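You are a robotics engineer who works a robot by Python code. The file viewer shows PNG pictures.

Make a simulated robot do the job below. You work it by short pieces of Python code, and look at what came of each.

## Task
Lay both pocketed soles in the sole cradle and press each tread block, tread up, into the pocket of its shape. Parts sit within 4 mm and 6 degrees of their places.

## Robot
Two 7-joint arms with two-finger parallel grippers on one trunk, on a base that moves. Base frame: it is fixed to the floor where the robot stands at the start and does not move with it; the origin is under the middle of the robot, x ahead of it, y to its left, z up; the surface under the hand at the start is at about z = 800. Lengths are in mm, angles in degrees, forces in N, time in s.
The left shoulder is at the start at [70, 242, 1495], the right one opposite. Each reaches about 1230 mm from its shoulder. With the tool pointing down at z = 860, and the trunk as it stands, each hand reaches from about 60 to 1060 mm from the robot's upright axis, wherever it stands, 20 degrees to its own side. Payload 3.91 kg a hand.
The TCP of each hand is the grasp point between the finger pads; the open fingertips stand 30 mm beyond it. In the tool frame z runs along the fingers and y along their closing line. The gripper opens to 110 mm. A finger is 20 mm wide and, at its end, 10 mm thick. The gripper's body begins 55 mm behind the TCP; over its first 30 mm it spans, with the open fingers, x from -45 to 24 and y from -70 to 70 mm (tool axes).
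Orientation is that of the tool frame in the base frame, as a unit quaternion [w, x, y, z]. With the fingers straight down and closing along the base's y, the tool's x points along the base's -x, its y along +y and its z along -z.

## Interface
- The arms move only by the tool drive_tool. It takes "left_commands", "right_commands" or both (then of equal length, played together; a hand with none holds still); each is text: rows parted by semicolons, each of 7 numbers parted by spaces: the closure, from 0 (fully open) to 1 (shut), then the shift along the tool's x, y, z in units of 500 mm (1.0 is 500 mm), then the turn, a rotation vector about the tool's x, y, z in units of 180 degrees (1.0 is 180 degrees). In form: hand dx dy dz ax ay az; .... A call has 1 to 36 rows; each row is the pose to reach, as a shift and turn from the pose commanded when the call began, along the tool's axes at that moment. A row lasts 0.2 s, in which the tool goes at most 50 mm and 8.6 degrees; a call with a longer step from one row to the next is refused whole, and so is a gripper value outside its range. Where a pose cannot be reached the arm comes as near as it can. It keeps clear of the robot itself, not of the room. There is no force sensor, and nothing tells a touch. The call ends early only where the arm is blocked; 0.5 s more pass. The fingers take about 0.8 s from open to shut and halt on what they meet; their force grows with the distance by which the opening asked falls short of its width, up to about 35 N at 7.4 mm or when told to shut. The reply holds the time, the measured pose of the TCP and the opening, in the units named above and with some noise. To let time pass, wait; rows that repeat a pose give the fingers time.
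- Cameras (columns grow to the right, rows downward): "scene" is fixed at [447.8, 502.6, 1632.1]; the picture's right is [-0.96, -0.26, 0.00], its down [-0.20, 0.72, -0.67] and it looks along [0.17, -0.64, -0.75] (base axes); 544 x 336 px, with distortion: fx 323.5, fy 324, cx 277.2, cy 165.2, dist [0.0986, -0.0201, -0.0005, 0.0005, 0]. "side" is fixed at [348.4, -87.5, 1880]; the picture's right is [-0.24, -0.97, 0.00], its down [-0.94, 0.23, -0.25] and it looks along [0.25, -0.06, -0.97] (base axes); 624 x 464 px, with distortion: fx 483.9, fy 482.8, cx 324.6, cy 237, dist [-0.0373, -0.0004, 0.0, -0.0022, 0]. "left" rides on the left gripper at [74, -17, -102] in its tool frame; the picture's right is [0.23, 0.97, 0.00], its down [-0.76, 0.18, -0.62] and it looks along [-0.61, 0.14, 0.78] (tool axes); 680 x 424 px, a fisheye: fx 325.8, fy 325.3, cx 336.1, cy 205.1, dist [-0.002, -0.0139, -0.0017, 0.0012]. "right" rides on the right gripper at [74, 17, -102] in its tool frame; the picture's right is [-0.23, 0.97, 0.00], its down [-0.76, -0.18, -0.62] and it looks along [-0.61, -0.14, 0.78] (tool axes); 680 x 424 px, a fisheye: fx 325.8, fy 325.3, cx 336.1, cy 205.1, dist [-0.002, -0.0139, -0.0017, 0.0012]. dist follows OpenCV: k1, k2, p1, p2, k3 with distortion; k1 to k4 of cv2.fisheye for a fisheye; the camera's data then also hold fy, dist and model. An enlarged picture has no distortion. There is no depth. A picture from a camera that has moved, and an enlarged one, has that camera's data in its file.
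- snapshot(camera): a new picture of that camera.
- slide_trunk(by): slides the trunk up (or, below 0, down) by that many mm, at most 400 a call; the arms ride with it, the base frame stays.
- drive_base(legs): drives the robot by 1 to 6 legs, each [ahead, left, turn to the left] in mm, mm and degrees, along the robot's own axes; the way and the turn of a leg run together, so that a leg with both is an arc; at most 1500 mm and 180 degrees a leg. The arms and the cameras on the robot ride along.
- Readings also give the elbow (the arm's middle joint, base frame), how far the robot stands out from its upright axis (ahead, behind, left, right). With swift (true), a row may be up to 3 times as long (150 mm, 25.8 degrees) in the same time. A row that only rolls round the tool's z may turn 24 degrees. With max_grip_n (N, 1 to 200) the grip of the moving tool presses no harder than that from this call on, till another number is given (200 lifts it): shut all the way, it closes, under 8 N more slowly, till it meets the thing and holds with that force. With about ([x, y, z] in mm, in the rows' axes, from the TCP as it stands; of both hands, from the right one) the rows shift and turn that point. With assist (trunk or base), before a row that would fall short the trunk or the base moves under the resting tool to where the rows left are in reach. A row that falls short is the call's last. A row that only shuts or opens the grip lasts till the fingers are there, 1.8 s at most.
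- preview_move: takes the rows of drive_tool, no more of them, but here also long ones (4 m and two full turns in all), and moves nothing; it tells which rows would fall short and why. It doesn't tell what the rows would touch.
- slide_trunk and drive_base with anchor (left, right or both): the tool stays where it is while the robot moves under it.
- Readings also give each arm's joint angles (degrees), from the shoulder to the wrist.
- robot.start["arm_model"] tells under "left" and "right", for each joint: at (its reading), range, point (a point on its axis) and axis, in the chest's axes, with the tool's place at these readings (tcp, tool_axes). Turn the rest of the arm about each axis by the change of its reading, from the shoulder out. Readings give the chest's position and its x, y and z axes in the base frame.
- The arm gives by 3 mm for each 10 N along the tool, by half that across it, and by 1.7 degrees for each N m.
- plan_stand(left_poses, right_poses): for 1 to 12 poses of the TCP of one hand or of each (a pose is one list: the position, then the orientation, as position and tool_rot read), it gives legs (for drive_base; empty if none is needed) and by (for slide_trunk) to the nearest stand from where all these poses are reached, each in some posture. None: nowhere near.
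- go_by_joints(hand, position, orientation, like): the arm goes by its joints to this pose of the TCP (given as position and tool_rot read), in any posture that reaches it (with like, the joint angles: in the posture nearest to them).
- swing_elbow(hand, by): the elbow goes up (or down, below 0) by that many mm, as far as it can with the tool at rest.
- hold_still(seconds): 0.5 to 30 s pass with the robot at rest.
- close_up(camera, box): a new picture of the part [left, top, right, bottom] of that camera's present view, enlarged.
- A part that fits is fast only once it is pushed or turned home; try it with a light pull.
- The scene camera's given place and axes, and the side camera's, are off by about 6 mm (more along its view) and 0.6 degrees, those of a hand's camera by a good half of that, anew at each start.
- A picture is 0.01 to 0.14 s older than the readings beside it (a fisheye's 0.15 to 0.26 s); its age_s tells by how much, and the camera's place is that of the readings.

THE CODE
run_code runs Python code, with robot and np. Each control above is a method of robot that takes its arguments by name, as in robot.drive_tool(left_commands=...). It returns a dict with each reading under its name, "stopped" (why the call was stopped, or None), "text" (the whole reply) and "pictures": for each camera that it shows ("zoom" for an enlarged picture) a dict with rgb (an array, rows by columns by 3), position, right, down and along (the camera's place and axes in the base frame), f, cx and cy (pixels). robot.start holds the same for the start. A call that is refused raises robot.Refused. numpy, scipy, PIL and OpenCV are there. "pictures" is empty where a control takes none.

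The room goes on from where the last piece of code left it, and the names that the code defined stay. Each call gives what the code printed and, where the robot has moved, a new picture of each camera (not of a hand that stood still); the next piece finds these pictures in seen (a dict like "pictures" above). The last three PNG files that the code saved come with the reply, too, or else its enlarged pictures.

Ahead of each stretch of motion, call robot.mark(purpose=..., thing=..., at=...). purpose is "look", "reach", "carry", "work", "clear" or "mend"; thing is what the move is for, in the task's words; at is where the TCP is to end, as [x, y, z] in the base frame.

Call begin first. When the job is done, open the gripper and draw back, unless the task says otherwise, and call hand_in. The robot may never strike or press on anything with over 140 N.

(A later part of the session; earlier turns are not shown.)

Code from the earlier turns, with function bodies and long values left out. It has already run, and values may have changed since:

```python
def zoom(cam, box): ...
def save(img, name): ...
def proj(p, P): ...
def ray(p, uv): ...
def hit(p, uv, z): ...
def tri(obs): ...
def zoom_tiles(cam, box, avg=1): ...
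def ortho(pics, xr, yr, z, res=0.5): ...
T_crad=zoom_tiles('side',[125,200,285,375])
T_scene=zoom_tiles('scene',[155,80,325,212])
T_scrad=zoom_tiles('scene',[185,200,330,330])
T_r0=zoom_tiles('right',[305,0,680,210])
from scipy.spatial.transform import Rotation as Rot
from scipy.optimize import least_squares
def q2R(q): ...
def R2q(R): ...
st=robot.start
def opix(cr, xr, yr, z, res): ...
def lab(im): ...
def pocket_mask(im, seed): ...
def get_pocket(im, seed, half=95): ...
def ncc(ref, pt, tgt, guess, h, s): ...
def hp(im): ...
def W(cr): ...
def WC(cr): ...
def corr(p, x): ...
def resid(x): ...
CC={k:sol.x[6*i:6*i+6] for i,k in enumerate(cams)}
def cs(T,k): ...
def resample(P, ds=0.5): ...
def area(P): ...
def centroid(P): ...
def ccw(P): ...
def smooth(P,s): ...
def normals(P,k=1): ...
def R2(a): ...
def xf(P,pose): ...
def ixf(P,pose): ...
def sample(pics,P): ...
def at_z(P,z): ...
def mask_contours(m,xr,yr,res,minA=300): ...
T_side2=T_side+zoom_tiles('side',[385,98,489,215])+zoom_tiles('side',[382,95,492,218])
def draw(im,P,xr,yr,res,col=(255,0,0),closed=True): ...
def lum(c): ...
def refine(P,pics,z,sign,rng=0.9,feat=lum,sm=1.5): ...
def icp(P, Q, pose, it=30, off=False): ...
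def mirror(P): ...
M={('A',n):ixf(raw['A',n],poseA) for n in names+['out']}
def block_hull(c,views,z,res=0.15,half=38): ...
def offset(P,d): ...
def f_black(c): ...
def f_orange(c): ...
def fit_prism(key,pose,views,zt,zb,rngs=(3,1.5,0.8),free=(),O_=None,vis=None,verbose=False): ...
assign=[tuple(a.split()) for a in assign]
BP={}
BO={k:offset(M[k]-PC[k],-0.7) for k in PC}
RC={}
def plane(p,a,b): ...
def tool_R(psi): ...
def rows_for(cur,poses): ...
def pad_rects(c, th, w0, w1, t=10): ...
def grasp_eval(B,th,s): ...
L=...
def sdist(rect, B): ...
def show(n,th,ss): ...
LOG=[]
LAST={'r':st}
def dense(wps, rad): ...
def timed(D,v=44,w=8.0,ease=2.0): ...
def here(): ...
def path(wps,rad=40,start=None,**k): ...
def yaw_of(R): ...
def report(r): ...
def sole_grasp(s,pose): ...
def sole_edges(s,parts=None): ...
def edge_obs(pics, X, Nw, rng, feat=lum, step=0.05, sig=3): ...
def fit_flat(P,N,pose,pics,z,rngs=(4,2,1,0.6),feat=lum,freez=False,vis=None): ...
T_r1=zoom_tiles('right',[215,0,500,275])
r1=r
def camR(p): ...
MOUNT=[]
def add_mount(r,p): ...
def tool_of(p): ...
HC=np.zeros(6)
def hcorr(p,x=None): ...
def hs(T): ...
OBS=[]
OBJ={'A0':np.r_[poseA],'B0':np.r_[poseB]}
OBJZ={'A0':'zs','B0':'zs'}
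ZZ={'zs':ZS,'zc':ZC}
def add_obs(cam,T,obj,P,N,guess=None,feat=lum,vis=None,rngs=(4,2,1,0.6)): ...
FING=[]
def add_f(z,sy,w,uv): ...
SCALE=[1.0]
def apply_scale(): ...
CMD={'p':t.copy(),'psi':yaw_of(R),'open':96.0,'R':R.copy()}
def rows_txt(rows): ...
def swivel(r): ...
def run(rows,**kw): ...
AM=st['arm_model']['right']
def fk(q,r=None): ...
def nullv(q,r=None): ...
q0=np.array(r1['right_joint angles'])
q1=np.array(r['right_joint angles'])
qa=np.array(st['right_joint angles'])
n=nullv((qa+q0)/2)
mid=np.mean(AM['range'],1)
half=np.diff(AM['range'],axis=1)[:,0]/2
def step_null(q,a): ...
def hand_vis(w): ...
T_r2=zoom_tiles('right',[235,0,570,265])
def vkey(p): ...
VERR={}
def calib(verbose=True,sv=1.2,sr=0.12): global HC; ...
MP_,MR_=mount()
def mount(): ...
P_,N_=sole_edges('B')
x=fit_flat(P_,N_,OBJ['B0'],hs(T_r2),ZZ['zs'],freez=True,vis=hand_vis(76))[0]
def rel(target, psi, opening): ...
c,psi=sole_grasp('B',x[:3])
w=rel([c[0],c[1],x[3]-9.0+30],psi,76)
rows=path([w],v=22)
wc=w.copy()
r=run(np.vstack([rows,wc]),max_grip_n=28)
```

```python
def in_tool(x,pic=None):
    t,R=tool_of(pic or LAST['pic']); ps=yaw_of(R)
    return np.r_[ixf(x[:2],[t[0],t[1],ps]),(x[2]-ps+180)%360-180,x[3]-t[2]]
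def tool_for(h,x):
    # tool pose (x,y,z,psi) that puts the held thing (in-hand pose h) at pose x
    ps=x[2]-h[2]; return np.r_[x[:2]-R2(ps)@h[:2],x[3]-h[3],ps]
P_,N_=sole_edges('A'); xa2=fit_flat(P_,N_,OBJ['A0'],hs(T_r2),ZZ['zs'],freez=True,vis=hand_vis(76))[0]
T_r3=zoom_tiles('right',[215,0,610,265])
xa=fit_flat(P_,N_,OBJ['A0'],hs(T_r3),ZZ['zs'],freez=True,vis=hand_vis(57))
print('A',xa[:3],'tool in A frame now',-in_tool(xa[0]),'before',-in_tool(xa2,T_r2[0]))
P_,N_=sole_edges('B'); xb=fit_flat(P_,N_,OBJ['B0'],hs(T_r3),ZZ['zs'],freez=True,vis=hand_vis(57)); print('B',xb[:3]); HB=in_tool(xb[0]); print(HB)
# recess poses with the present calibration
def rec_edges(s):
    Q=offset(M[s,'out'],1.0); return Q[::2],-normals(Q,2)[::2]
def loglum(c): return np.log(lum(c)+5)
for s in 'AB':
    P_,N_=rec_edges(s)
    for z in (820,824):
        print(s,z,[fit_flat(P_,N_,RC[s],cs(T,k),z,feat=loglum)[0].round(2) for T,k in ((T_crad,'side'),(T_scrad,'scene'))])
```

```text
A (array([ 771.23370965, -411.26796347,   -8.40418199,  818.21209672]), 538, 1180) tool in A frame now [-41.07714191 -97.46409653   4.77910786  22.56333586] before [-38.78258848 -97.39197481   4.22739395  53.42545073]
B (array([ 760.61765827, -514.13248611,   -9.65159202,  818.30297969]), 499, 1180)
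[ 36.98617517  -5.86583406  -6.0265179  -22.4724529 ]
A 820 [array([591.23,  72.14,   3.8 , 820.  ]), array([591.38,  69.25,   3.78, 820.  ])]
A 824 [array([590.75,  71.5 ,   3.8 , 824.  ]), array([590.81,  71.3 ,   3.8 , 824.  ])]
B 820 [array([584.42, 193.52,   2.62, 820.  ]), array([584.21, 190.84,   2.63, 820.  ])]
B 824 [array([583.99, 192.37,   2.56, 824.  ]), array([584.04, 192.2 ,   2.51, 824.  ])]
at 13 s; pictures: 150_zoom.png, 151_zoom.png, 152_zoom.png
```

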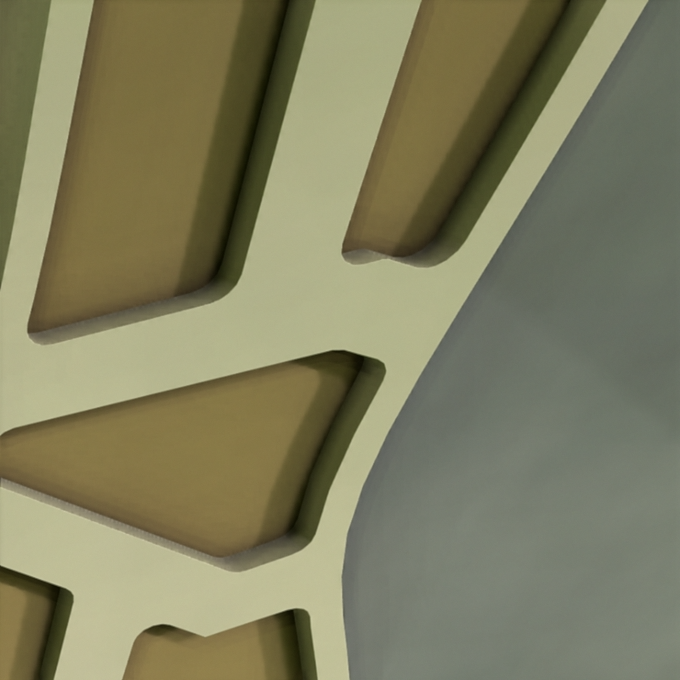

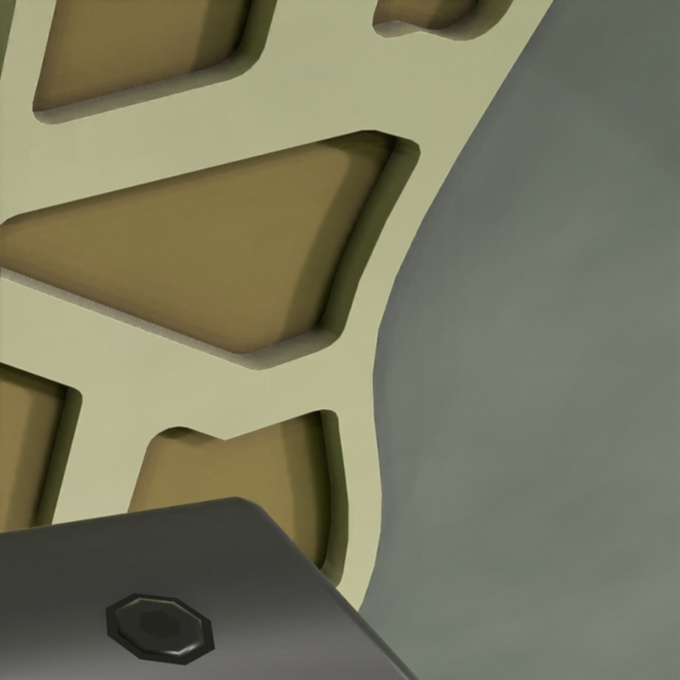

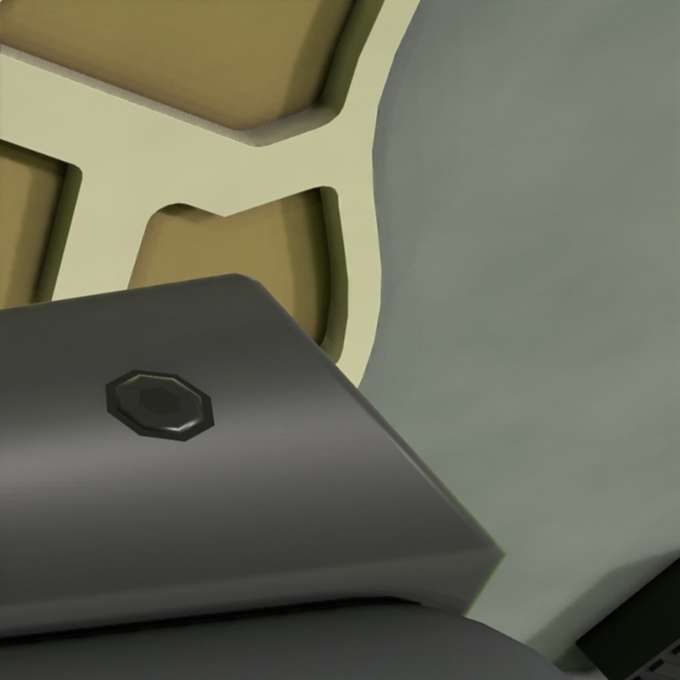

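```python
def cams_at(T,t,R):
    # pictures T as seen from a tool at (t,R), with the calibrated mount
    c=t+R@(MP_+HC[:3]); A=R@Rot.from_rotvec(np.radians(HC[3:])).as_matrix()@MR_
    return [dict(p,position=c,right=A[:,0],down=A[:,1],along=A[:,2]) for p in T]
def vis_tool(w,t,R,c,X,extra=()):
    a=R.T@(c-t); B=(X-t)@R; ok=np.ones(len(X),bool); D=B-a
    boxes=[([-11,w/2-1.0,-60],[11,w/2+11,31]),([-11,-w/2-11,-60],[11,-w/2+1.0,31]),([-11,w/2,-60],[11,w/2+17,7]),([-11,-w/2-17,-60],[11,-w/2,7]),([-45,-75,-100],[25,75,-54])]+list(extra)
    for lo,hi in boxes:
        with np.errstate(divide='ignore',invalid='ignore'):
            t0=(np.array(lo)-a)/D; t1=(np.array(hi)-a)/D
        tn=np.minimum(t0,t1).max(1); tf=np.maximum(t0,t1).min(1); ok&=~((tn<tf)&(tn<1))
    return ok
def fit_tool(T,X,Nw,t,R,w,rngs=(4,2,1,0.6,0.5),feat=lum,tilt_sd=None,mask=None):
    # X,Nw: world edge points and directions; solves the tool's pose
    t=np.array(t,float); R=R.copy(); R0=R.copy()
    for rng in rngs:
        pics=cams_at(T,t,R); c=pics[0]['position']
        ok=vis_tool(w,t,R,c,X)
        if mask is not None: ok&=mask(c,X,t,R)
        Xo,No=X[ok],Nw[ok]
        d,wt=edge_obs(pics,Xo,No,rng,feat)
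        v=Xo-c; m=No.copy(); m[:,2]=-(v[:,:2]*No[:,:2]).sum(1)/v[:,2]
        J=-np.c_[m,np.radians(1)*np.cross(Xo-t,m)]; dx=np.zeros(6)
        ts=0.1 if rng>1.5 else (tilt_sd or 5.0); pw=0.3/ts
        e0=np.degrees(Rot.from_matrix(R@R0.T).as_rotvec())
        Pj=np.zeros((2,6)); Pj[0,3]=Pj[1,4]=pw
        for it in range(15):
            e=d-J@dx; w2=wt/np.sqrt(1+(e/max(0.1,rng*0.2))**2)**(1 if it<5 else 2)
            dx=np.linalg.lstsq(np.vstack([J*w2[:,None],Pj]),np.r_[d*w2,-pw*e0[:2]],rcond=None)[0]
        t+=dx[:3]; R=Rot.from_rotvec(np.radians(dx[3:])).as_matrix()@R
    e=d-J@dx; good=(np.abs(e)<0.25)&(wt>0.2)
    return t,R,(int(good.sum()),int((wt>0).sum()),round(float(e[good].std()),3))
def world_edges(s,pose,z,parts=None):
    P_,N_=sole_edges(s,parts); return at_z(xf(P_,pose),z),at_z(N_@R2(pose[2]).T,0)
def rv(R): 
    ps=yaw_of(R); e=np.degrees(Rot.from_matrix(R@tool_R(ps).T).as_rotvec()); return np.r_[e[:2],ps].round(2)
XA=world_edges('A',OBJ['A0'],ZZ['zs']); XB=world_edges('B',OBJ['B0'],ZZ['zs'])
for T,w in ((T_r0,110),(T_r1,96),(T_r2,76),(T_r3,57)):
    t,R=tool_of(T[0]); print('given',t.round(2),rv(R))
    for X in (XA,XB):
        t2,R2_,q=fit_tool(T,*X,t,R,w); print('   ',t2.round(2),rv(R2_),q)
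```

```text
given [ 705.6  -545.89 1098.1 ] [ 0.06  0.04 -0.1 ]
    [ 705.36 -545.77 1100.27] [ 0.04  0.04 -0.07] (980, 985, 0.063)
    [ 705.34 -544.98 1100.32] [-0.03  0.02 -0.05] (1109, 1126, 0.051)
given [ 707.93 -472.49  926.2 ] [ 0.16  0.41 -0.4 ]
    [ 706.64 -473.83  927.97] [ 0.2   0.48 -0.44] (752, 752, 0.048)
    [ 706.58 -473.54  927.97] [ 0.26  0.45 -0.45] (936, 962, 0.054)
given [ 724.57 -505.04  874.7 ] [-0.15 -0.06 -4.14]
    [ 725.01 -504.86  873.7 ] [-0.15 -0.03 -4.15] (561, 563, 0.05)
    [ 725.07 -504.48  873.75] [-0.13 -0.01 -4.14] (728, 729, 0.057)
given [ 724.08 -505.94  840.78] [-0.01  0.16 -3.63]
    [ 723.63 -505.23  842.73] [ 0.04  0.19 -3.61] (538, 538, 0.049)
    [ 723.68 -504.88  842.77] [ 0.14  0.18 -3.57] (500, 503, 0.056)
at 13 s; pictures: none, as the robot has not moved
```

```python
ZZ['zc']=824.2
OBJ['rA']=np.array([590.8,71.4,3.8]); OBJ['rB']=np.array([584.0,192.3,2.55]); OBJZ['rA']=OBJZ['rB']='zc'
OFF=np.array([-2.2,-0.1,2.6,-0.1])  # true minus commanded
g=tool_for(HB,np.r_[OBJ['rB'],824.2+7+15.5])-OFF; print(g)
h=here()
rows=path([[h[0],h[1],905,h[3],0],[g[0],g[1],905,g[3],0],[*g,0]],rad=[45,30]); print(len(rows)); print(rows.round(0)[[0,1,2,3,4,-4,-3,-2,-1]])
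print(robot.preview_move(right_commands=rows_txt(rows))['text'])
robot.mark(purpose='carry',thing='pocketed sole',at=[g[0],g[1],g[2]-11])
r=run(rows)
```

```text
[548.75264723 192.6844879  866.5724529    8.6765179 ]
21
[[ 726. -505.  850.   -4.    0.]
 [ 725. -502.  881.   -3.    0.]
 [ 717. -471.  904.   -3.    0.]
 [ 707. -430.  905.   -2.    0.]
 [ 697. -390.  905.   -1.    0.]
 [ 563.  138.  905.    8.    0.]
 [ 552.  178.  902.    8.    0.]
 [ 549.  193.  877.    9.    0.]
 [ 549.  193.  867.    9.    0.]]
every row is in reach
t 17.9 tcp [547.18 191.92 868.61] err [-1.58 -0.77  2.04] rot [-0.18  0.21 -0.11] open 56.9 elbow [475.0, -299.7, 1002.7] swivel 60 joints [49.0, 16.9, -79.2, 110.0, 51.7, -99.9, 77.0]
at 18 s; pictures: scene, right, side
```

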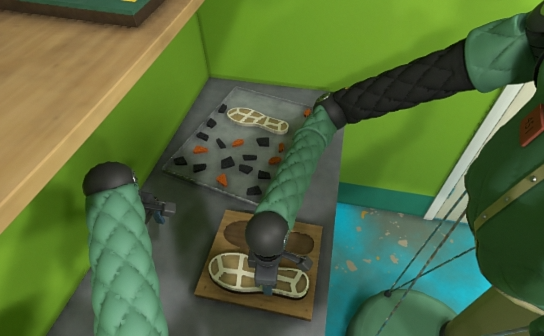

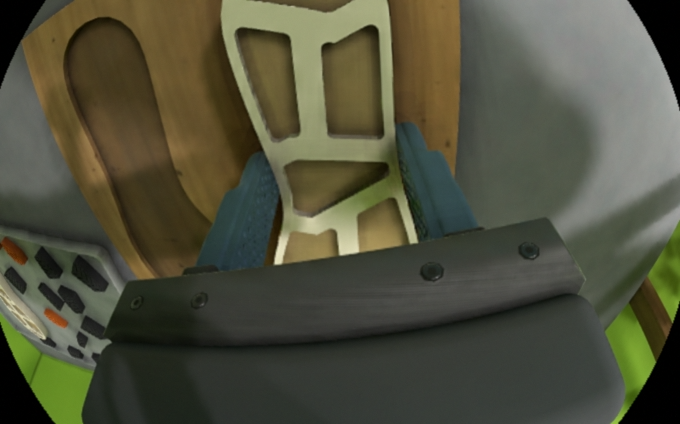

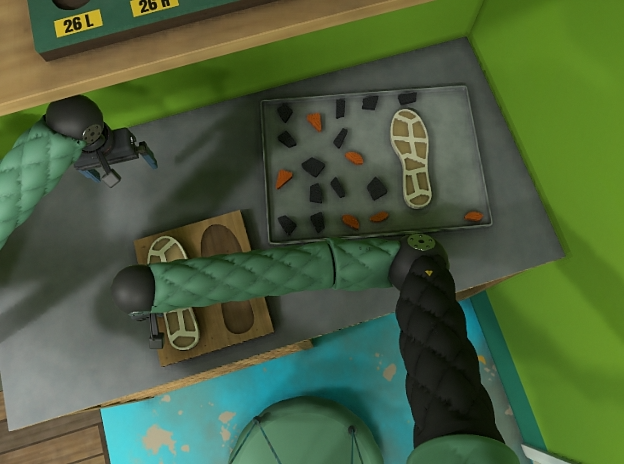

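```python
def fit_obj6(P,N,t,R,views,rngs=(4,2,1,0.6,0.5),feat=lum,vis=None):
    t=np.array(t,float); R=R.copy(); P3=at_z(P,0); N3=at_z(N,0)
    for rng in rngs:
        X=P3@R.T+t; Nw=N3@R.T; JJ=[];dd=[];ww=[]
        for pics in views:
            c=pics[0]['position']; d,wt=edge_obs(pics,X,Nw,rng,feat)
            if vis is not None: wt=wt*vis(c,X)
            v=X-c; n=R[:,2]; m=Nw-n*((v*Nw).sum(1)/(v@n))[:,None]
            JJ.append(np.c_[m,np.radians(1)*np.cross(X-t,m)]); dd.append(d); ww.append(wt)
        J=np.vstack(JJ); d=np.concatenate(dd); wt=np.concatenate(ww); dx=np.zeros(6)
        Pj=np.zeros((2,6)); Pj[0,3]=Pj[1,4]=2.0 if rng>1.5 else 0.05
        for it in range(15):
            e=d-J@dx; w2=wt/np.sqrt(1+(e/max(0.1,rng*0.2))**2)**(1 if it<5 else 2)
            dx=np.linalg.lstsq(np.vstack([J*w2[:,None],Pj]),np.r_[d*w2,0,0],rcond=None)[0]
        t+=dx[:3]; R=Rot.from_rotvec(np.radians(dx[3:])).as_matrix()@R
    e=d-J@dx; good=(np.abs(e)<0.25)&(wt>0.2)
    return t,R,(int(good.sum()),int((wt>0).sum()),round(float(e[good].std()),3))
def Rz(a): return Rot.from_euler('z',a,degrees=True).as_matrix()
def eul(R): return Rot.from_matrix(R).as_euler('xyz',degrees=True).round(2)
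Ts=zoom_tiles('side',[130,225,234,360]); Tc=zoom_tiles('scene',[200,245,320,305]); T_r4=zoom_tiles('right',[15,0,480,290])
P_,N_=sole_edges('B')
def not_mid(c,X): return (X[:,0]<520)|(X[:,0]>640)|(c[1]>300)&((X[:,0]>600)|(X[:,1]>200))
ts_,Rs_,q=fit_obj6(P_,N_,[584,192,846.5],Rz(2.55),[cs(Ts,'side'),cs(Tc,'scene')],vis=not_mid); print('sole',ts_.round(2),eul(Rs_),q,'recess',OBJ['rB'])
# hand camera: tool pose from the empty recess, sole in hand
P2,N2=rec_edges('A'); XR=(at_z(xf(P2,OBJ['rA']),ZZ['zc']),at_z(N2@R2(OBJ['rA'][2]).T,0))
t,R=tool_of(LAST['pic']); t4,R4,q=fit_tool(T_r4,*XR,t,R,57,feat=loglum,tilt_sd=0.03); print('tool',t4.round(2),rv(R4),q,'given',t.round(2),rv(R))
th,Rh,q=fit_obj6(P_,N_,[584,192,846.5],Rz(2.55),[cams_at(T_r4,t4,R4)],vis=lambda c,X:vis_tool(57,t4,R4,c,X)); print('sole by hand cam',th.round(2),eul(Rh),q, 'in tool',(R4.T@(th-t4)).round(2))
xr,yr=(420,750),(-10,280)
v=ortho(cams_at(T_r4,t4,R4),xr,yr,ZZ['zc'],0.3); v=((v/255)**0.7*255).astype(np.uint8); draw(v,xf(offset(M['A','out'],1),OBJ['rA']),xr,yr,0.3); draw(v,xf(offset(M['B','out'],1),OBJ['rB']),xr,yr,0.3); save(v,'a.png')
```

```text
sole [583.49 189.65 847.54] [0.11 0.35 2.54] (1057, 1320, 0.1) recess [584.   192.3    2.55]
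tool [546.06 190.46 870.22] [-0.18  0.21  8.74] (360, 369, 0.06) given [547.18 191.92 868.61] [-0.18  0.21  8.57]
sole by hand cam [583.55 190.21 847.74] [-0.31  0.05  2.7 ] (500, 504, 0.063) in tool [-37.11  -5.89  22.34]
at 18 s; pictures: a.png
```

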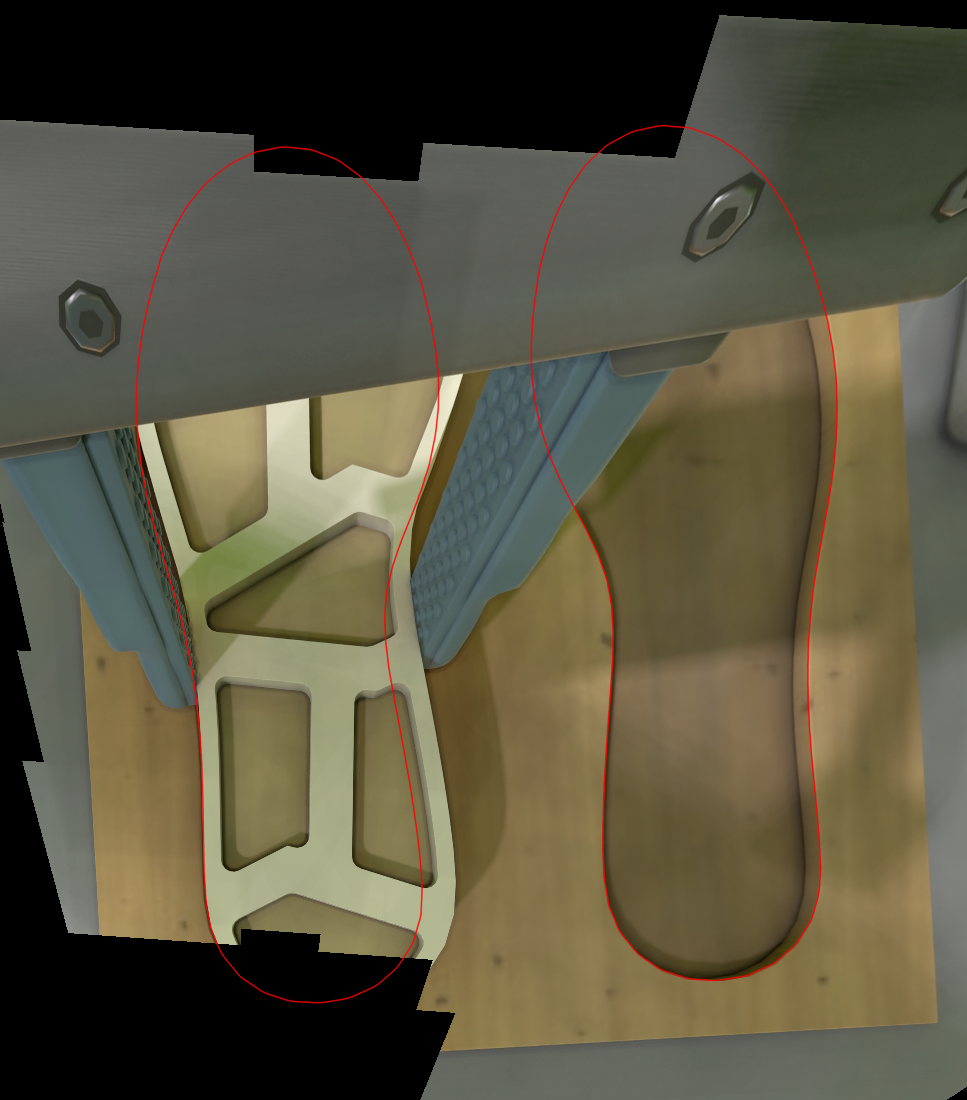

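```python
def sole_over(s,guess,hand=True):
    bx={'B':([130,225,234,360],[200,245,320,305]),'A':([175,215,279,345],[212,210,325,267])}[s]
    Ts=zoom_tiles('side',bx[0]); Tc=zoom_tiles('scene',bx[1]); P_,N_=sole_edges(s)
    t,R,q=fit_obj6(P_,N_,guess,Rz(OBJ['r'+s][2]),[cs(Ts,'side'),cs(Tc,'scene')],rngs=(3,2,1,0.6,0.5))
    print('sole',t.round(2),eul(R),q,'recess',OBJ['r'+s]); return t,R,Ts,Tc
w=here()+[0.5,2.4,-6,-0.05,0]
r=run(path([w],v=8))
t_,R_,Ts,Tc=sole_over('B',[584,192.3,841.6])
T_r5=zoom_tiles('right',[15,0,480,290])
t,R=tool_of(LAST['pic']); t5,R5,q=fit_tool(T_r5,*XR,t4+[0.5,2.4,-6],R,57,feat=loglum,tilt_sd=0.03); print('tool',t5.round(2),rv(R5),q,'moved',(t5-t4).round(2))
save(np.hstack([Tc[0]['rgb'],Tc[1]['rgb']]),'a.png')
```

```text
t 18.9 tcp [546.99 193.96 861.78] err [-2.27 -1.12  1.21] rot [-0.17  0.16  0.04] open 56.9 elbow [474.1, -302.0, 1004.5] swivel 60 joints [49.2, 16.8, -80.1, 109.4, 51.6, -99.0, 77.1]
sole [583.6  191.61 841.24] [0.03 0.34 2.54] (1191, 1749, 0.098) recess [584.   192.3    2.55]
tool [545.79 192.25 864.51] [-0.17  0.16  8.81] (361, 364, 0.076) moved [-0.28  1.79 -5.71]
at 19 s; pictures: scene, right, side, a.png
```

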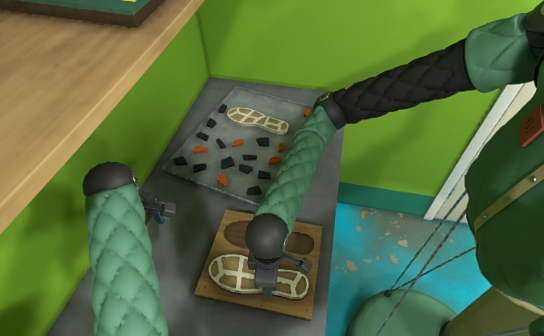

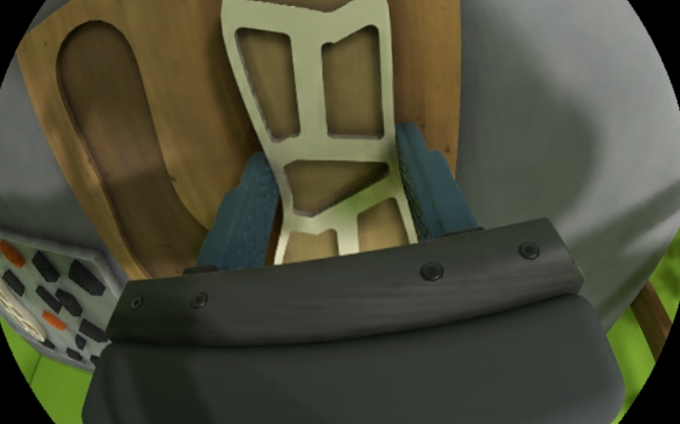

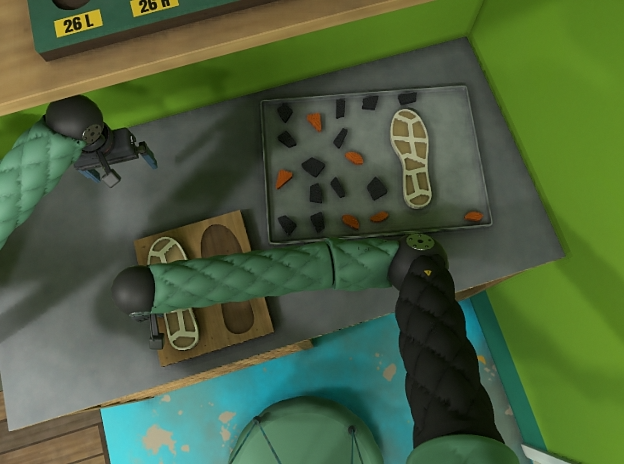

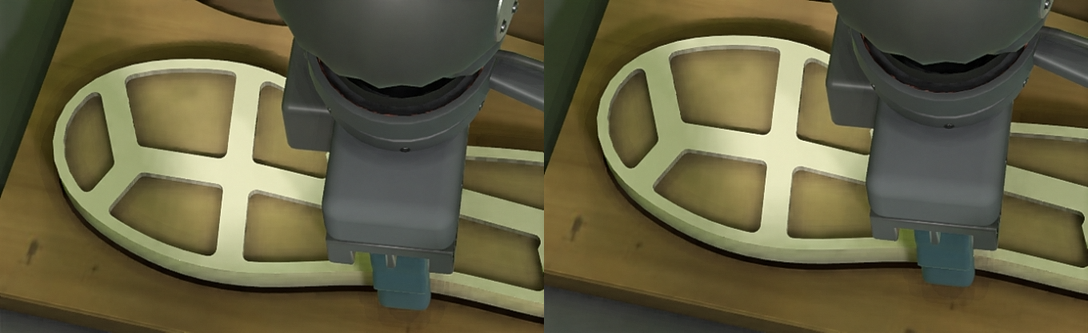

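```python
h=here()
r=run([h+[0.5,0.5,-1,0,0],h+[0.5,0.5,-4,0,0],h+[0.5,0.5,-7,0,0]])
t_,R_,Ts,Tc=sole_over('B',[584,192.3,836])
save(np.hstack([Tc[0]['rgb'],Tc[-1]['rgb']]),'a.png')
```

```text
t 20.0 tcp [547.29 194.76 855.25] err [-2.46 -0.83  1.68] rot [-0.12  0.1   0.05] open 56.9 elbow [472.2, -296.1, 1001.2] swivel 60 joints [48.9, 16.7, -80.3, 108.9, 51.3, -98.5, 76.9]
sole [583.87 192.81 835.25] [0.16 0.28 2.57] (1249, 1770, 0.1) recess [584.   192.3    2.55]
at 20 s; pictures: scene, right, side, a.png
```

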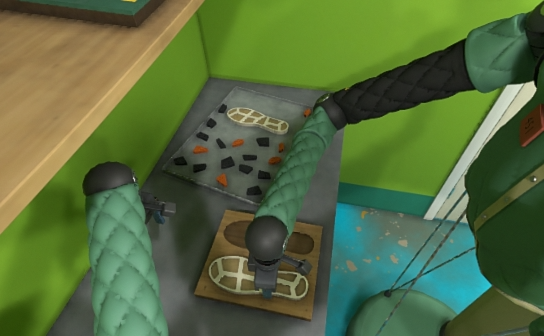

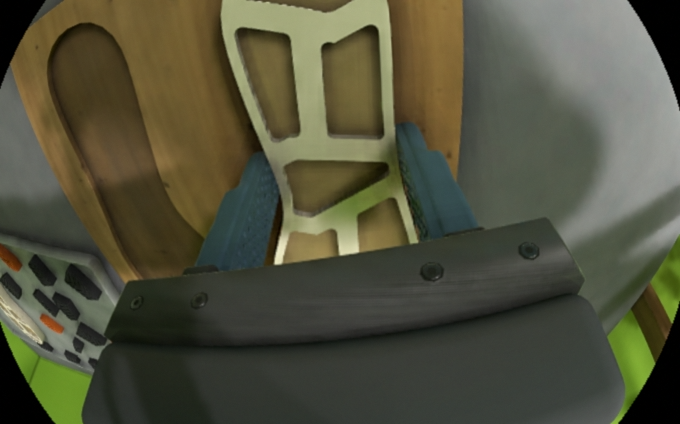

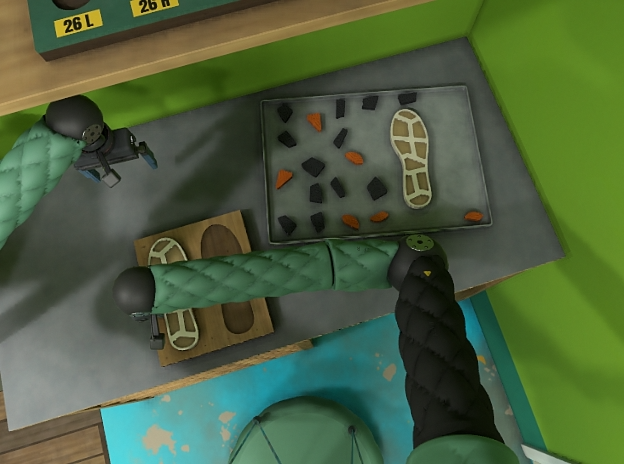

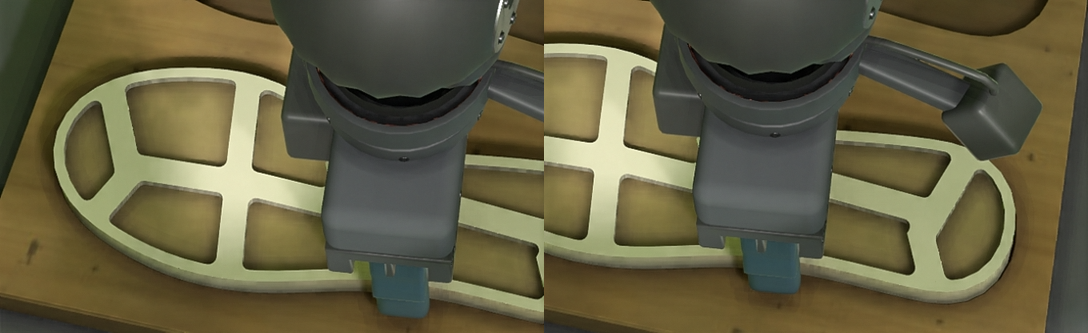

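```python
h=here()
robot.mark(purpose='clear',thing='pocketed sole',at=[h[0],h[1],h[2]+30])
c,psi=sole_grasp('A',OBJ['A0']); OFF=np.array([-2.2,-0.5,2.6,-0.1]); g=np.r_[c,ZZ['zs']+45,psi]-OFF; print(g)
o=h+[0,0,0.8,0,76]
rows=path([[h[0],h[1],900,h[3],76],[g[0],g[1],895,g[3],76],[*g,76]],rad=[30,30],start=o)
r=run([o])
robot.mark(purpose='reach',thing='second pocketed sole',at=[g[0],g[1],840])
r=run(rows)
t_,R_,Ts,Tc=sole_over('B',[584,192.3,835.3]); OBJ['B']=np.r_[t_[:2],eul(R_)[2]]; ZZ['zp']=t_[2]
T_r6=zoom_tiles('right',[235,0,420,265])
t,R=tool_of(LAST['pic']); t6,R6,q=fit_tool(T_r6,*XA,t,R,76,tilt_sd=0.05); print('tool',t6.round(2),rv(R6),q,'minus cmd',(t6-CMD['p']).round(2))
save(np.hstack([Tc[0]['rgb'],Tc[-1]['rgb']]),'a.png')
```

```text
[ 736.51718873 -406.70169531  862.68363719  -14.20315162]
t 20.5 tcp [547.69 194.36 854.68] err [-2.06 -1.23  0.31] rot [-0.13  0.16  0.06] open 75.6 elbow [468.7, -299.4, 1000.8] swivel 60 joints [48.9, 16.8, -80.2, 108.9, 51.3, -98.5, 76.8]
t 24.3 tcp [ 718.82 -359.14  895.27] err [-17.69  47.56  32.59] rot [0.31 0.36 1.61] open 75.6 elbow [300.0, -638.5, 1163.3] swivel 83 joints [48.3, 60.8, -63.3, 102.3, 69.1, -83.5, 50.4]
STOPPED stopped in row 17 (right hand): the arm was blocked; the commanded pose is now the measured one
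Traceback (most recent call last):
  File "code37", line 9, in <module>
    r=run(rows)
  File "code27", line 26, in run
    print('STOPPED',r['stopped']); CMD.update(p=t.copy(),R=R.copy(),psi=ACT['psi']); raise RuntimeError('stopped')
                                                                                     ^^^^^^^^^^^^^^^^^^^^^^^^^^^^^
RuntimeError: stopped
at 24 s; pictures: scene, right, side
```

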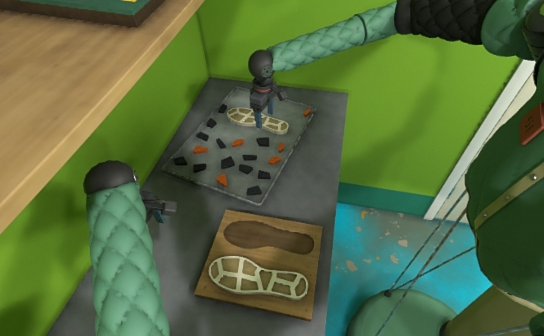

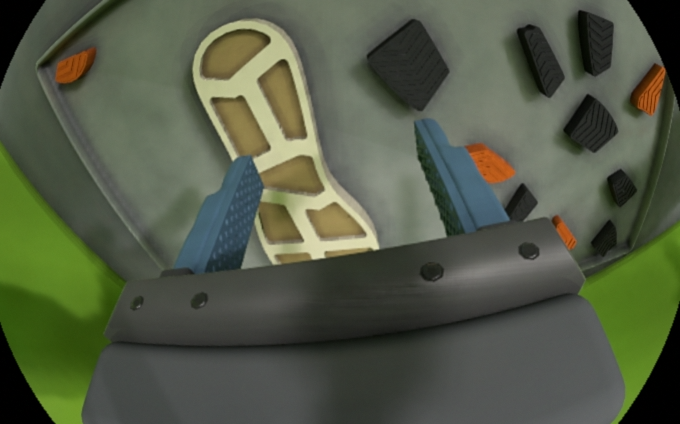

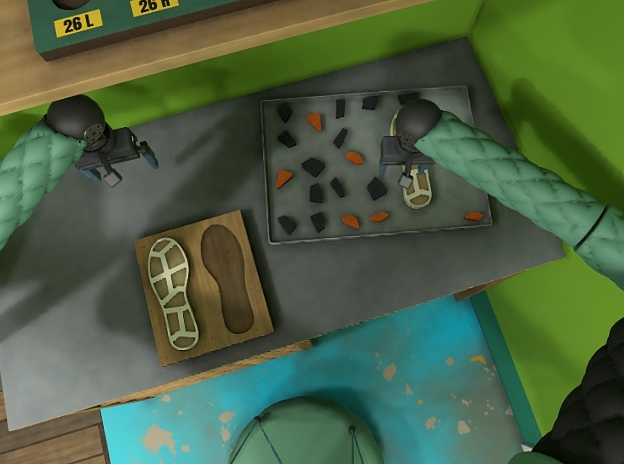

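```python
for c_,a_,r_ in LOG: print(c_['p'].round(),r_['right_joint angles'],r_['right_elbow'],r_['stands out'],r_['chest position'])
LO=np.array(AM['range'])[:,0]; HI=np.array(AM['range'])[:,1]
def ik_path(q,rows,r,Wt=np.ones(7),margin=15,sub=3,bias=None,track=False):
    q=np.array(q,float); t0,R0,_,_=fk(q,r); p_prev=rows[0]; tr=[]
    off=t0-rows[0][:3]; Roff=tool_R(rows[0][3]).T@R0
    for a,b in zip(rows[:-1],rows[1:]):
        for k in range(1,sub+1):
            w=a+(b-a)*k/sub
            for it in range(2):
                t,R,E,J=fk(q,r); e=np.r_[(w[:3]+off-t),Rot.from_matrix(tool_R(w[3])@Roff@R.T).as_rotvec()]
                Ji=(J/Wt).T@np.linalg.inv((J/Wt)@J.T); q=q+np.degrees(Ji@e)
            if margin:
                for it in range(3):
                    ex=np.maximum(q-(HI-margin),0)-np.maximum((LO+margin)-q,0)
                    if not ex.any(): break
                    n=nullv(q,r); j=np.abs(ex).argmax(); q=q+n*np.clip(-ex[j]/n[j],-1.5,1.5)
        tr.append(np.r_[fk(q,r)[2],q])
    return (q,np.array(tr)) if track else q
L=LOG; rr=L[-1][2]
def seg(i,mid=()):
    a=np.r_[L[i-1][0]['p'],L[i-1][0]['psi'],0]; b=np.r_[L[i][0]['p'],L[i][0]['psi'],0] if i<len(L)-1 else np.r_[L[i][1]['p'],L[i][1]['psi'],0]
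    wp=[[a[0],a[1],mid[0],a[3],0],[b[0],b[1],mid[1],b[3],0]] if mid else []
    if mid and abs(mid[1]-b[2])<2: wp=wp[:1]
    return np.vstack([a,path(wp+[b],start=a)])
for i,mid_ in ((1,()),(2,(905,905)),(6,(900,895))):
    for mg in (0,15):
        q=ik_path(L[i-1][2]['right_joint angles'],seg(i,mid_),rr,margin=mg); print(i,mg,q.round(1),fk(q,rr)[2].round())
    print('   real',L[i][2]['right_joint angles'],L[i][2]['right_elbow'])
```

```text
Traceback (most recent call last):
  File "code38", line 2, in <module>
    for c_,a_,r_ in LOG: print(c_['p'].round(),r_['right_joint angles'],r_['right_elbow'],r_['stands out'],r_['chest position'])
        ^^^^^^^^
ValueError: not enough values to unpack (expected 3, got 2)
at 24 s; pictures: none, as the robot has not moved
```

```python
LOG=[l for l in LOG if len(l)==3]
for c_,a_,r_ in LOG: print(c_['p'].round(),r_['right_joint angles'],r_['right_elbow'],r_['stands out'],r_['chest position'])
LO=np.array(AM['range'])[:,0]; HI=np.array(AM['range'])[:,1]
def ik_path(q,rows,r,Wt=np.ones(7),margin=15,sub=3,bias=None,track=False):
    q=np.array(q,float); t0,R0,_,_=fk(q,r); p_prev=rows[0]; tr=[]
    off=t0-rows[0][:3]; Roff=tool_R(rows[0][3]).T@R0
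    for a,b in zip(rows[:-1],rows[1:]):
        for k in range(1,sub+1):
            w=a+(b-a)*k/sub
            for it in range(2):
                t,R,E,J=fk(q,r); e=np.r_[(w[:3]+off-t),Rot.from_matrix(tool_R(w[3])@Roff@R.T).as_rotvec()]
                Ji=(J/Wt).T@np.linalg.inv((J/Wt)@J.T); q=q+np.degrees(Ji@e)
            if margin:
                for it in range(3):
                    ex=np.maximum(q-(HI-margin),0)-np.maximum((LO+margin)-q,0)
                    if not ex.any(): break
                    n=nullv(q,r); j=np.abs(ex).argmax(); q=q+n*np.clip(-ex[j]/n[j],-1.5,1.5)
        tr.append(np.r_[fk(q,r)[2],q])
    return (q,np.array(tr)) if track else q
L=LOG; rr=L[-1][2]
def seg(i,mid=()):
    a=np.r_[L[i-1][0]['p'],L[i-1][0]['psi'],0]; b=np.r_[L[i][0]['p'],L[i][0]['psi'],0] if i<len(L)-1 else np.r_[L[i][1]['p'],L[i][1]['psi'],0]
    wp=[[a[0],a[1],mid[0],a[3],0],[b[0],b[1],mid[1],b[3],0]] if mid else []
    if mid and abs(mid[1]-b[2])<2: wp=wp[:1]
    return np.vstack([a,path(wp+[b],start=a)])
for i,mid_ in ((1,()),(2,(905,905)),(6,(900,895))):
    for mg in (0,15):
        q=ik_path(L[i-1][2]['right_joint angles'],seg(i,mid_),rr,margin=mg); print(i,mg,q.round(1),fk(q,rr)[2].round())
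    print('   real',L[i][2]['right_joint angles'],L[i][2]['right_elbow'])
```

```text
[ 727. -505.  872.] [19.2, 48.4, -14.7, 92.9, 50.6, -99.3, 16.0] [225.0, -577.2, 1012.1] [892.0, 270.0, 619.0, 734.0] [12.4, 61.0, 1344.4]
[ 726. -505.  840.] [18.4, 47.5, -15.6, 90.6, 49.7, -96.7, 14.5] [221.8, -571.1, 1002.4] [892.0, 270.0, 619.0, 727.0] [12.3, 61.1, 1344.4]
[549. 193. 867.] [49.0, 16.9, -79.2, 110.0, 51.7, -99.9, 77.0] [475.0, -299.7, 1002.7] [892.0, 270.0, 623.0, 438.0] [12.4, 67.0, 1344.0]
[549. 195. 861.] [49.2, 16.8, -80.1, 109.4, 51.6, -99.0, 77.1] [474.1, -302.0, 1004.5] [892.0, 270.0, 623.0, 436.0] [12.4, 67.2, 1344.0]
[550. 196. 854.] [48.9, 16.7, -80.3, 108.9, 51.3, -98.5, 76.9] [472.2, -296.1, 1001.2] [892.0, 270.0, 623.0, 435.0] [12.3, 67.0, 1344.0]
[550. 196. 854.] [48.9, 16.8, -80.2, 108.9, 51.3, -98.5, 76.8] [468.7, -299.4, 1000.8] [892.0, 270.0, 623.0, 436.0] [12.4, 67.1, 1344.0]
[ 737. -407.  863.] [48.3, 60.8, -63.3, 102.3, 69.1, -83.5, 50.4] [300.0, -638.5, 1163.3] [892.0, 270.0, 620.0, 794.0] [12.8, 63.4, 1343.0]
1 0 [ 18.2  47.5 -15.5  90.9  49.4 -96.6  14.7] [ 219. -569. 1002.]
1 15 [ 18.2  47.5 -15.5  90.9  49.4 -96.6  14.7] [ 219. -569. 1002.]
   real [18.4, 47.5, -15.6, 90.6, 49.7, -96.7, 14.5] [221.8, -571.1, 1002.4]
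2 0 [  25.     6.2  -53.7  109.8   26.4 -117.6   54.5] [ 317. -206.  863.]
2 15 [ 51.6  17.  -81.9 109.8  53.6 -97.8  78.8] [ 486. -300. 1020.]
   real [49.0, 16.9, -79.2, 110.0, 51.7, -99.9, 77.0] [475.0, -299.7, 1002.7]
6 0 [ 48.1  61.2 -63.3 102.5  68.9 -83.3  50.3] [ 295. -635. 1163.]
6 15 [ 50.1  61.6 -65.9 102.5  69.6 -82.3  50.7] [ 298. -637. 1172.]
   real [48.3, 60.8, -63.3, 102.3, 69.1, -83.5, 50.4] [300.0, -638.5, 1163.3]
at 24 s; pictures: none, as the robot has not moved
```

```python
t_,R_,Ts,Tc=sole_over('B',[584,192.3,835.3]); OBJ['B']=np.r_[t_[:2],eul(R_)[2]]; ZZ['zp']=t_[2]
CS=cs(T_side2,'side'); V0=[CS,cs(T_scene,'scene')]
ZT=ZZ['zs']-4.1; ZF=ZZ['zs']-14.8; print(ZT,ZF)
for i,k in enumerate(assign):
    old=BP[k].copy(); x,q=fit_prism(k,BP[k]+[0,0.5,0],V0,ZT,ZF,(2.5,1.2,0.8,0.6)); BP[k]=x[:3]; print(k,x[:3].round(1),(x[:3]-old).round(1),round(q,2))
T_r6=zoom_tiles('right',[25,0,450,265])
t,R=tool_of(LAST['pic']); t6,R6,q=fit_tool(T_r6,*XA,t,R,76,tilt_sd=0.05); print('tool',t6.round(2),rv(R6),q,'given',t.round(2))
xr,yr=(535,635),(-570,-450)
ims=[ortho(v,xr,yr,815,0.2) for v in (CS,V0[1],cams_at(T_r6,t6,R6))]
xr,yr=(890,990),(-500,-380)
ims2=[ortho(v,xr,yr,815,0.2) for v in (CS,V0[1],hs(T_r0))]
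save((np.vstack([np.hstack(ims),np.hstack(ims2)])/255)**0.6*255,'a.png')
```

```text
sole [583.84 192.79 835.43] [0.32 0.24 2.62] (1773, 2140, 0.108) recess [584.   192.3    2.55]
816.1836371882675 805.4836371882676
('B', 'notch') [ 956.2 -140.1  216.8] [-1.5 -0.3  0. ] 0.5
('B', 'tri') [ 915.7 -207.5   88.8] [-0.4 -0.1 -0.3] 0.64
('B', 'rect') [ 934.  -274.8  -14.2] [-0.9  0.3  0.3] 0.47
('A', 'notch') [ 931.6 -351.   248.3] [-0.7  0.6 -0.1] 0.45
('A', 'rect') [ 921.4 -445.6   86.4] [-0.6  0.4  0.1] 0.71
('A', 'trap') [ 883.9 -129.3   35.8] [-0.9 -0.6  0.1] 0.63
('B', 'thin') [ 856.2 -255.5  317. ] [-0.6  0.   1. ] 0.55
('A', 'tri') [787.7 -98.1 236.5] [-0.7 -0.8 -0. ] 0.78
('A', 'big') [ 799.3 -173.9   50.1] [-0.6 -0.4  0.1] 0.68
('B', 'heel') [ 797.4 -275.3  145.5] [-0.3 -0.1 -0. ] 0.66
('A', 'fore') [ 731.7 -162.9  -13.2] [-0.  -0.3 -0. ] 0.64
('A', 'thin') [ 734.3 -216.6  196.1] [-0.1 -0.1  0.2] 0.5
('B', 'big') [ 709.  -304.7    7.3] [ 0.1  0.3 -0. ] 0.6
('B', 'fore') [675.  -81.1  31.6] [ 0.1 -0.6  0.5] 0.54
('B', 'trap') [ 663.6 -152.1   -2.4] [ 0.2 -0.4 -0.1] 0.65
('A', 'heel') [ 646.7 -225.5  119.1] [0.6 0.3 2. ] 0.61
('B', 'toe') [ 640.4 -292.1  163.7] [ 0.4 -0.2 -0.1] 0.8
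('A', 'toe') [ 589.2 -506.1    7.9] [1.  1.4 2.2] 0.59
tool [ 717.81 -358.65  897.87] [  0.3    0.37 -12.55] (678, 697, 0.052) given [ 718.82 -359.14  895.27]
at 24 s; pictures: a.png
```

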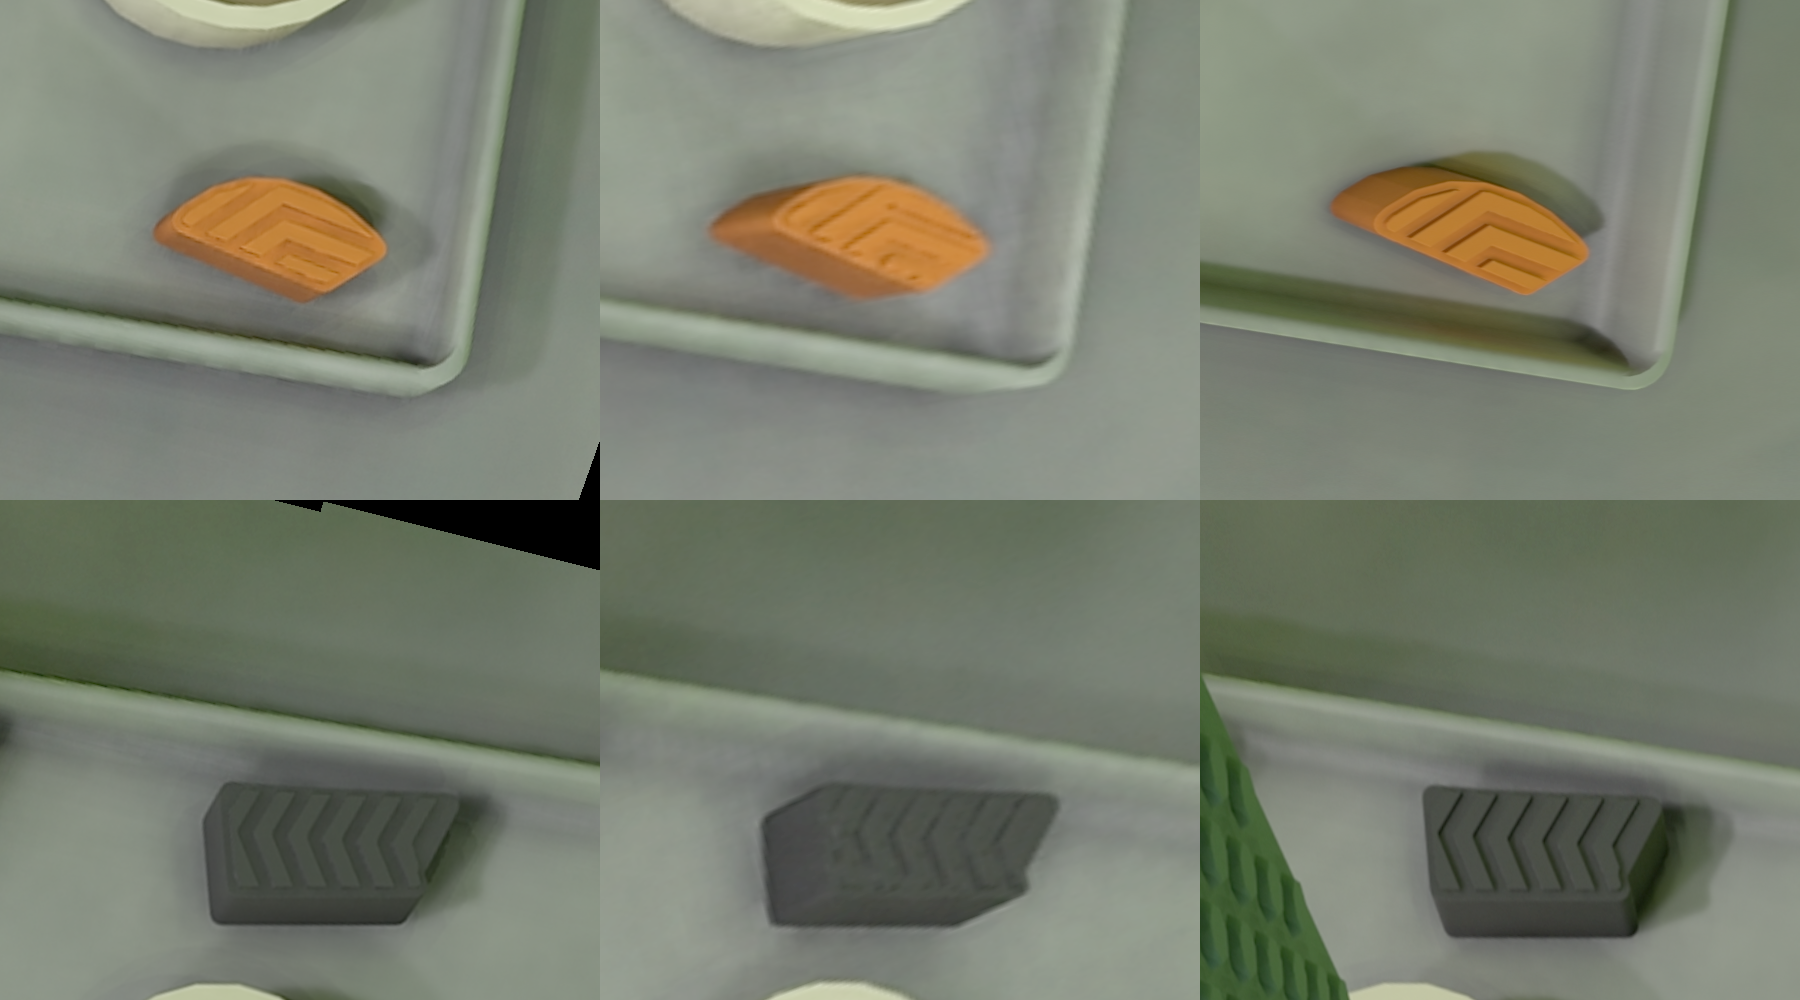

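```python
xr,yr=(540,1010),(-610,-10)
TRAYIM=((ortho(CS,xr,yr,815.5,0.35)/255)**0.65*255).astype(np.uint8)
ux=np.array([np.cos(np.radians(-8.7)),np.sin(np.radians(-8.7))]); uy=np.array([-ux[1],ux[0]])
RIM=dict(back=np.array([955.6,-380])@ux-4.5,front=np.array([570.6,-450])@ux+4.5,right=np.array([635,-554])@uy+4.5,left=np.array([635,-554])@uy+514-4.5)
def rimclear(P): return min(RIM['back']-(P@ux).max(),(P@ux).min()-RIM['front'],(P@uy).min()-RIM['right'],RIM['left']-(P@uy).max())
GR={'toe':(-29.7,0),'heel':(19.9,0),'big':(85,4),'fore':(-10.7,-6),'notch':(-9.5,-2),'trap':(85,-2),'thin':(89,0),'rect':(93,0),'tri':(90,3)}
G={(s,n):(th*(1 if s=='A' else -1),o*(1 if s=='A' else -1)) for s in 'AB' for n,(th,o) in GR.items()}
G['A','rect']=(9,2.0); G['A','heel']=(19.9,2); G['A','toe']=(-29.7,2.5)
def grasp(k,gap=(5,5),g=None):
    th,s=g or G[k]; lo,hi,ia,ib,na,nb=grasp_eval(BO[k],th,s)
    c=R2(th)@np.array([(lo-gap[0]+hi+gap[1])/2,s])
    return c,th,hi-lo,hi-lo+sum(gap),pad_rects(R2(th)@np.array([0,s]),th,lo-gap[0],hi+gap[1]),(ia,ib)
GAP={k:(5,5) for k in BP}
GAP['A','toe']=(2,4); GAP['A','rect']=(2.5,4); GAP['B','notch']=(3,4); GAP['A','notch']=(3,4); GAP['B','fore']=(3,4)
v=TRAYIM.copy()
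draw(v,np.array([RIM[a]*ux+RIM[b]*uy for a,b in (('back','left'),('back','right'),('front','right'),('front','left'))]),xr,yr,0.35,(255,255,0))
for k in BP:
    c,th,w,op,rc,cont=grasp(k,GAP[k]); rc=[xf(r_,BP[k]) for r_ in rc]
    oth=min(sdist(r_,xf(BO[m],BP[m])) for r_ in rc for m in BP if m!=k and np.linalg.norm(BP[m][:2]-BP[k][:2])<130) if k!=('A','toe') else 99
    print(k,'w %.1f'%w,'rim',[round(rimclear(r_),1) for r_ in rc],'others %.1f'%oth,np.round(cont,1).tolist())
    for r_ in rc: draw(v,r_,xr,yr,0.35,(0,255,255))
    draw(v,xf(BO[k],BP[k]),xr,yr,0.35)
save(v,'a.png')
```

```text
('B', 'notch') w 35.6 rim [np.float64(2.3), np.float64(32.5)] others 24.7 [[-9.8, 9.2], [-5.2, -2.8]]
('B', 'tri') w 47.1 rim [np.float64(92.4), np.float64(25.9)] others 27.2 [[-8.1, -1.2], [-3.3, 0.2]]
('B', 'rect') w 22.2 rim [np.float64(19.1), np.float64(25.3)] others 25.7 [[-9.6, 9.9], [2.3, 9.8]]
('A', 'rect') w 47.6 rim [np.float64(2.2), np.float64(17.8)] others 38.1 [[-9.7, 5.7], [-8.0, -5.6]]
('A', 'trap') w 27.8 rim [np.float64(59.0), np.float64(22.1)] others 24.6 [[-10.0, -7.5], [-9.6, -6.6]]
('B', 'thin') w 19.0 rim [np.float64(90.6), np.float64(112.0)] others 18.8 [[-9.8, -4.8], [-9.9, -5.9]]
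('A', 'tri') w 47.1 rim [np.float64(5.7), np.float64(33.9)] others 24.7 [[1.6, 8.1], [-0.2, 3.3]]
('A', 'big') w 38.1 rim [np.float64(118.2), np.float64(83.9)] others 12.1 [[1.8, 9.8], [0.6, 9.6]]
('B', 'heel') w 22.5 rim [np.float64(141.5), np.float64(168.5)] others 37.6 [[-9.7, 9.8], [-0.9, 8.0]]
('A', 'fore') w 45.2 rim [np.float64(73.8), np.float64(112.5)] others 3.2 [[5.1, 7.0], [-9.8, 9.6]]
('A', 'thin') w 19.0 rim [np.float64(102.8), np.float64(118.6)] others 14.3 [[4.8, 9.8], [5.9, 9.9]]
('B', 'big') w 38.1 rim [np.float64(85.1), np.float64(105.9)] others 42.0 [[-9.8, -1.3], [-9.5, -0.5]]
('B', 'fore') w 45.2 rim [np.float64(10.0), np.float64(-4.9)] others 35.0 [[-6.9, -5.0], [-9.7, 9.7]]
('B', 'trap') w 27.9 rim [np.float64(28.9), np.float64(38.3)] others 21.5 [[7.5, 9.9], [6.7, 9.6]]
('A', 'heel') w 22.5 rim [np.float64(44.9), np.float64(9.0)] others 24.3 [[-9.8, 9.7], [-9.5, -1.1]]
('B', 'toe') w 18.3 rim [np.float64(49.2), np.float64(13.7)] others 18.8 [[-1.2, 6.3], [-9.5, 9.9]]
('A', 'toe') w 18.3 rim [np.float64(0.8), np.float64(23.2)] others 99.0 [[-8.6, -1.1], [-9.6, 9.8]]
('A', 'notch') w 35.6 rim [np.float64(3.5), np.float64(23.6)] others 26.8 [[-9.2, 9.8], [2.9, 5.3]]
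at 24 s; pictures: a.png
```

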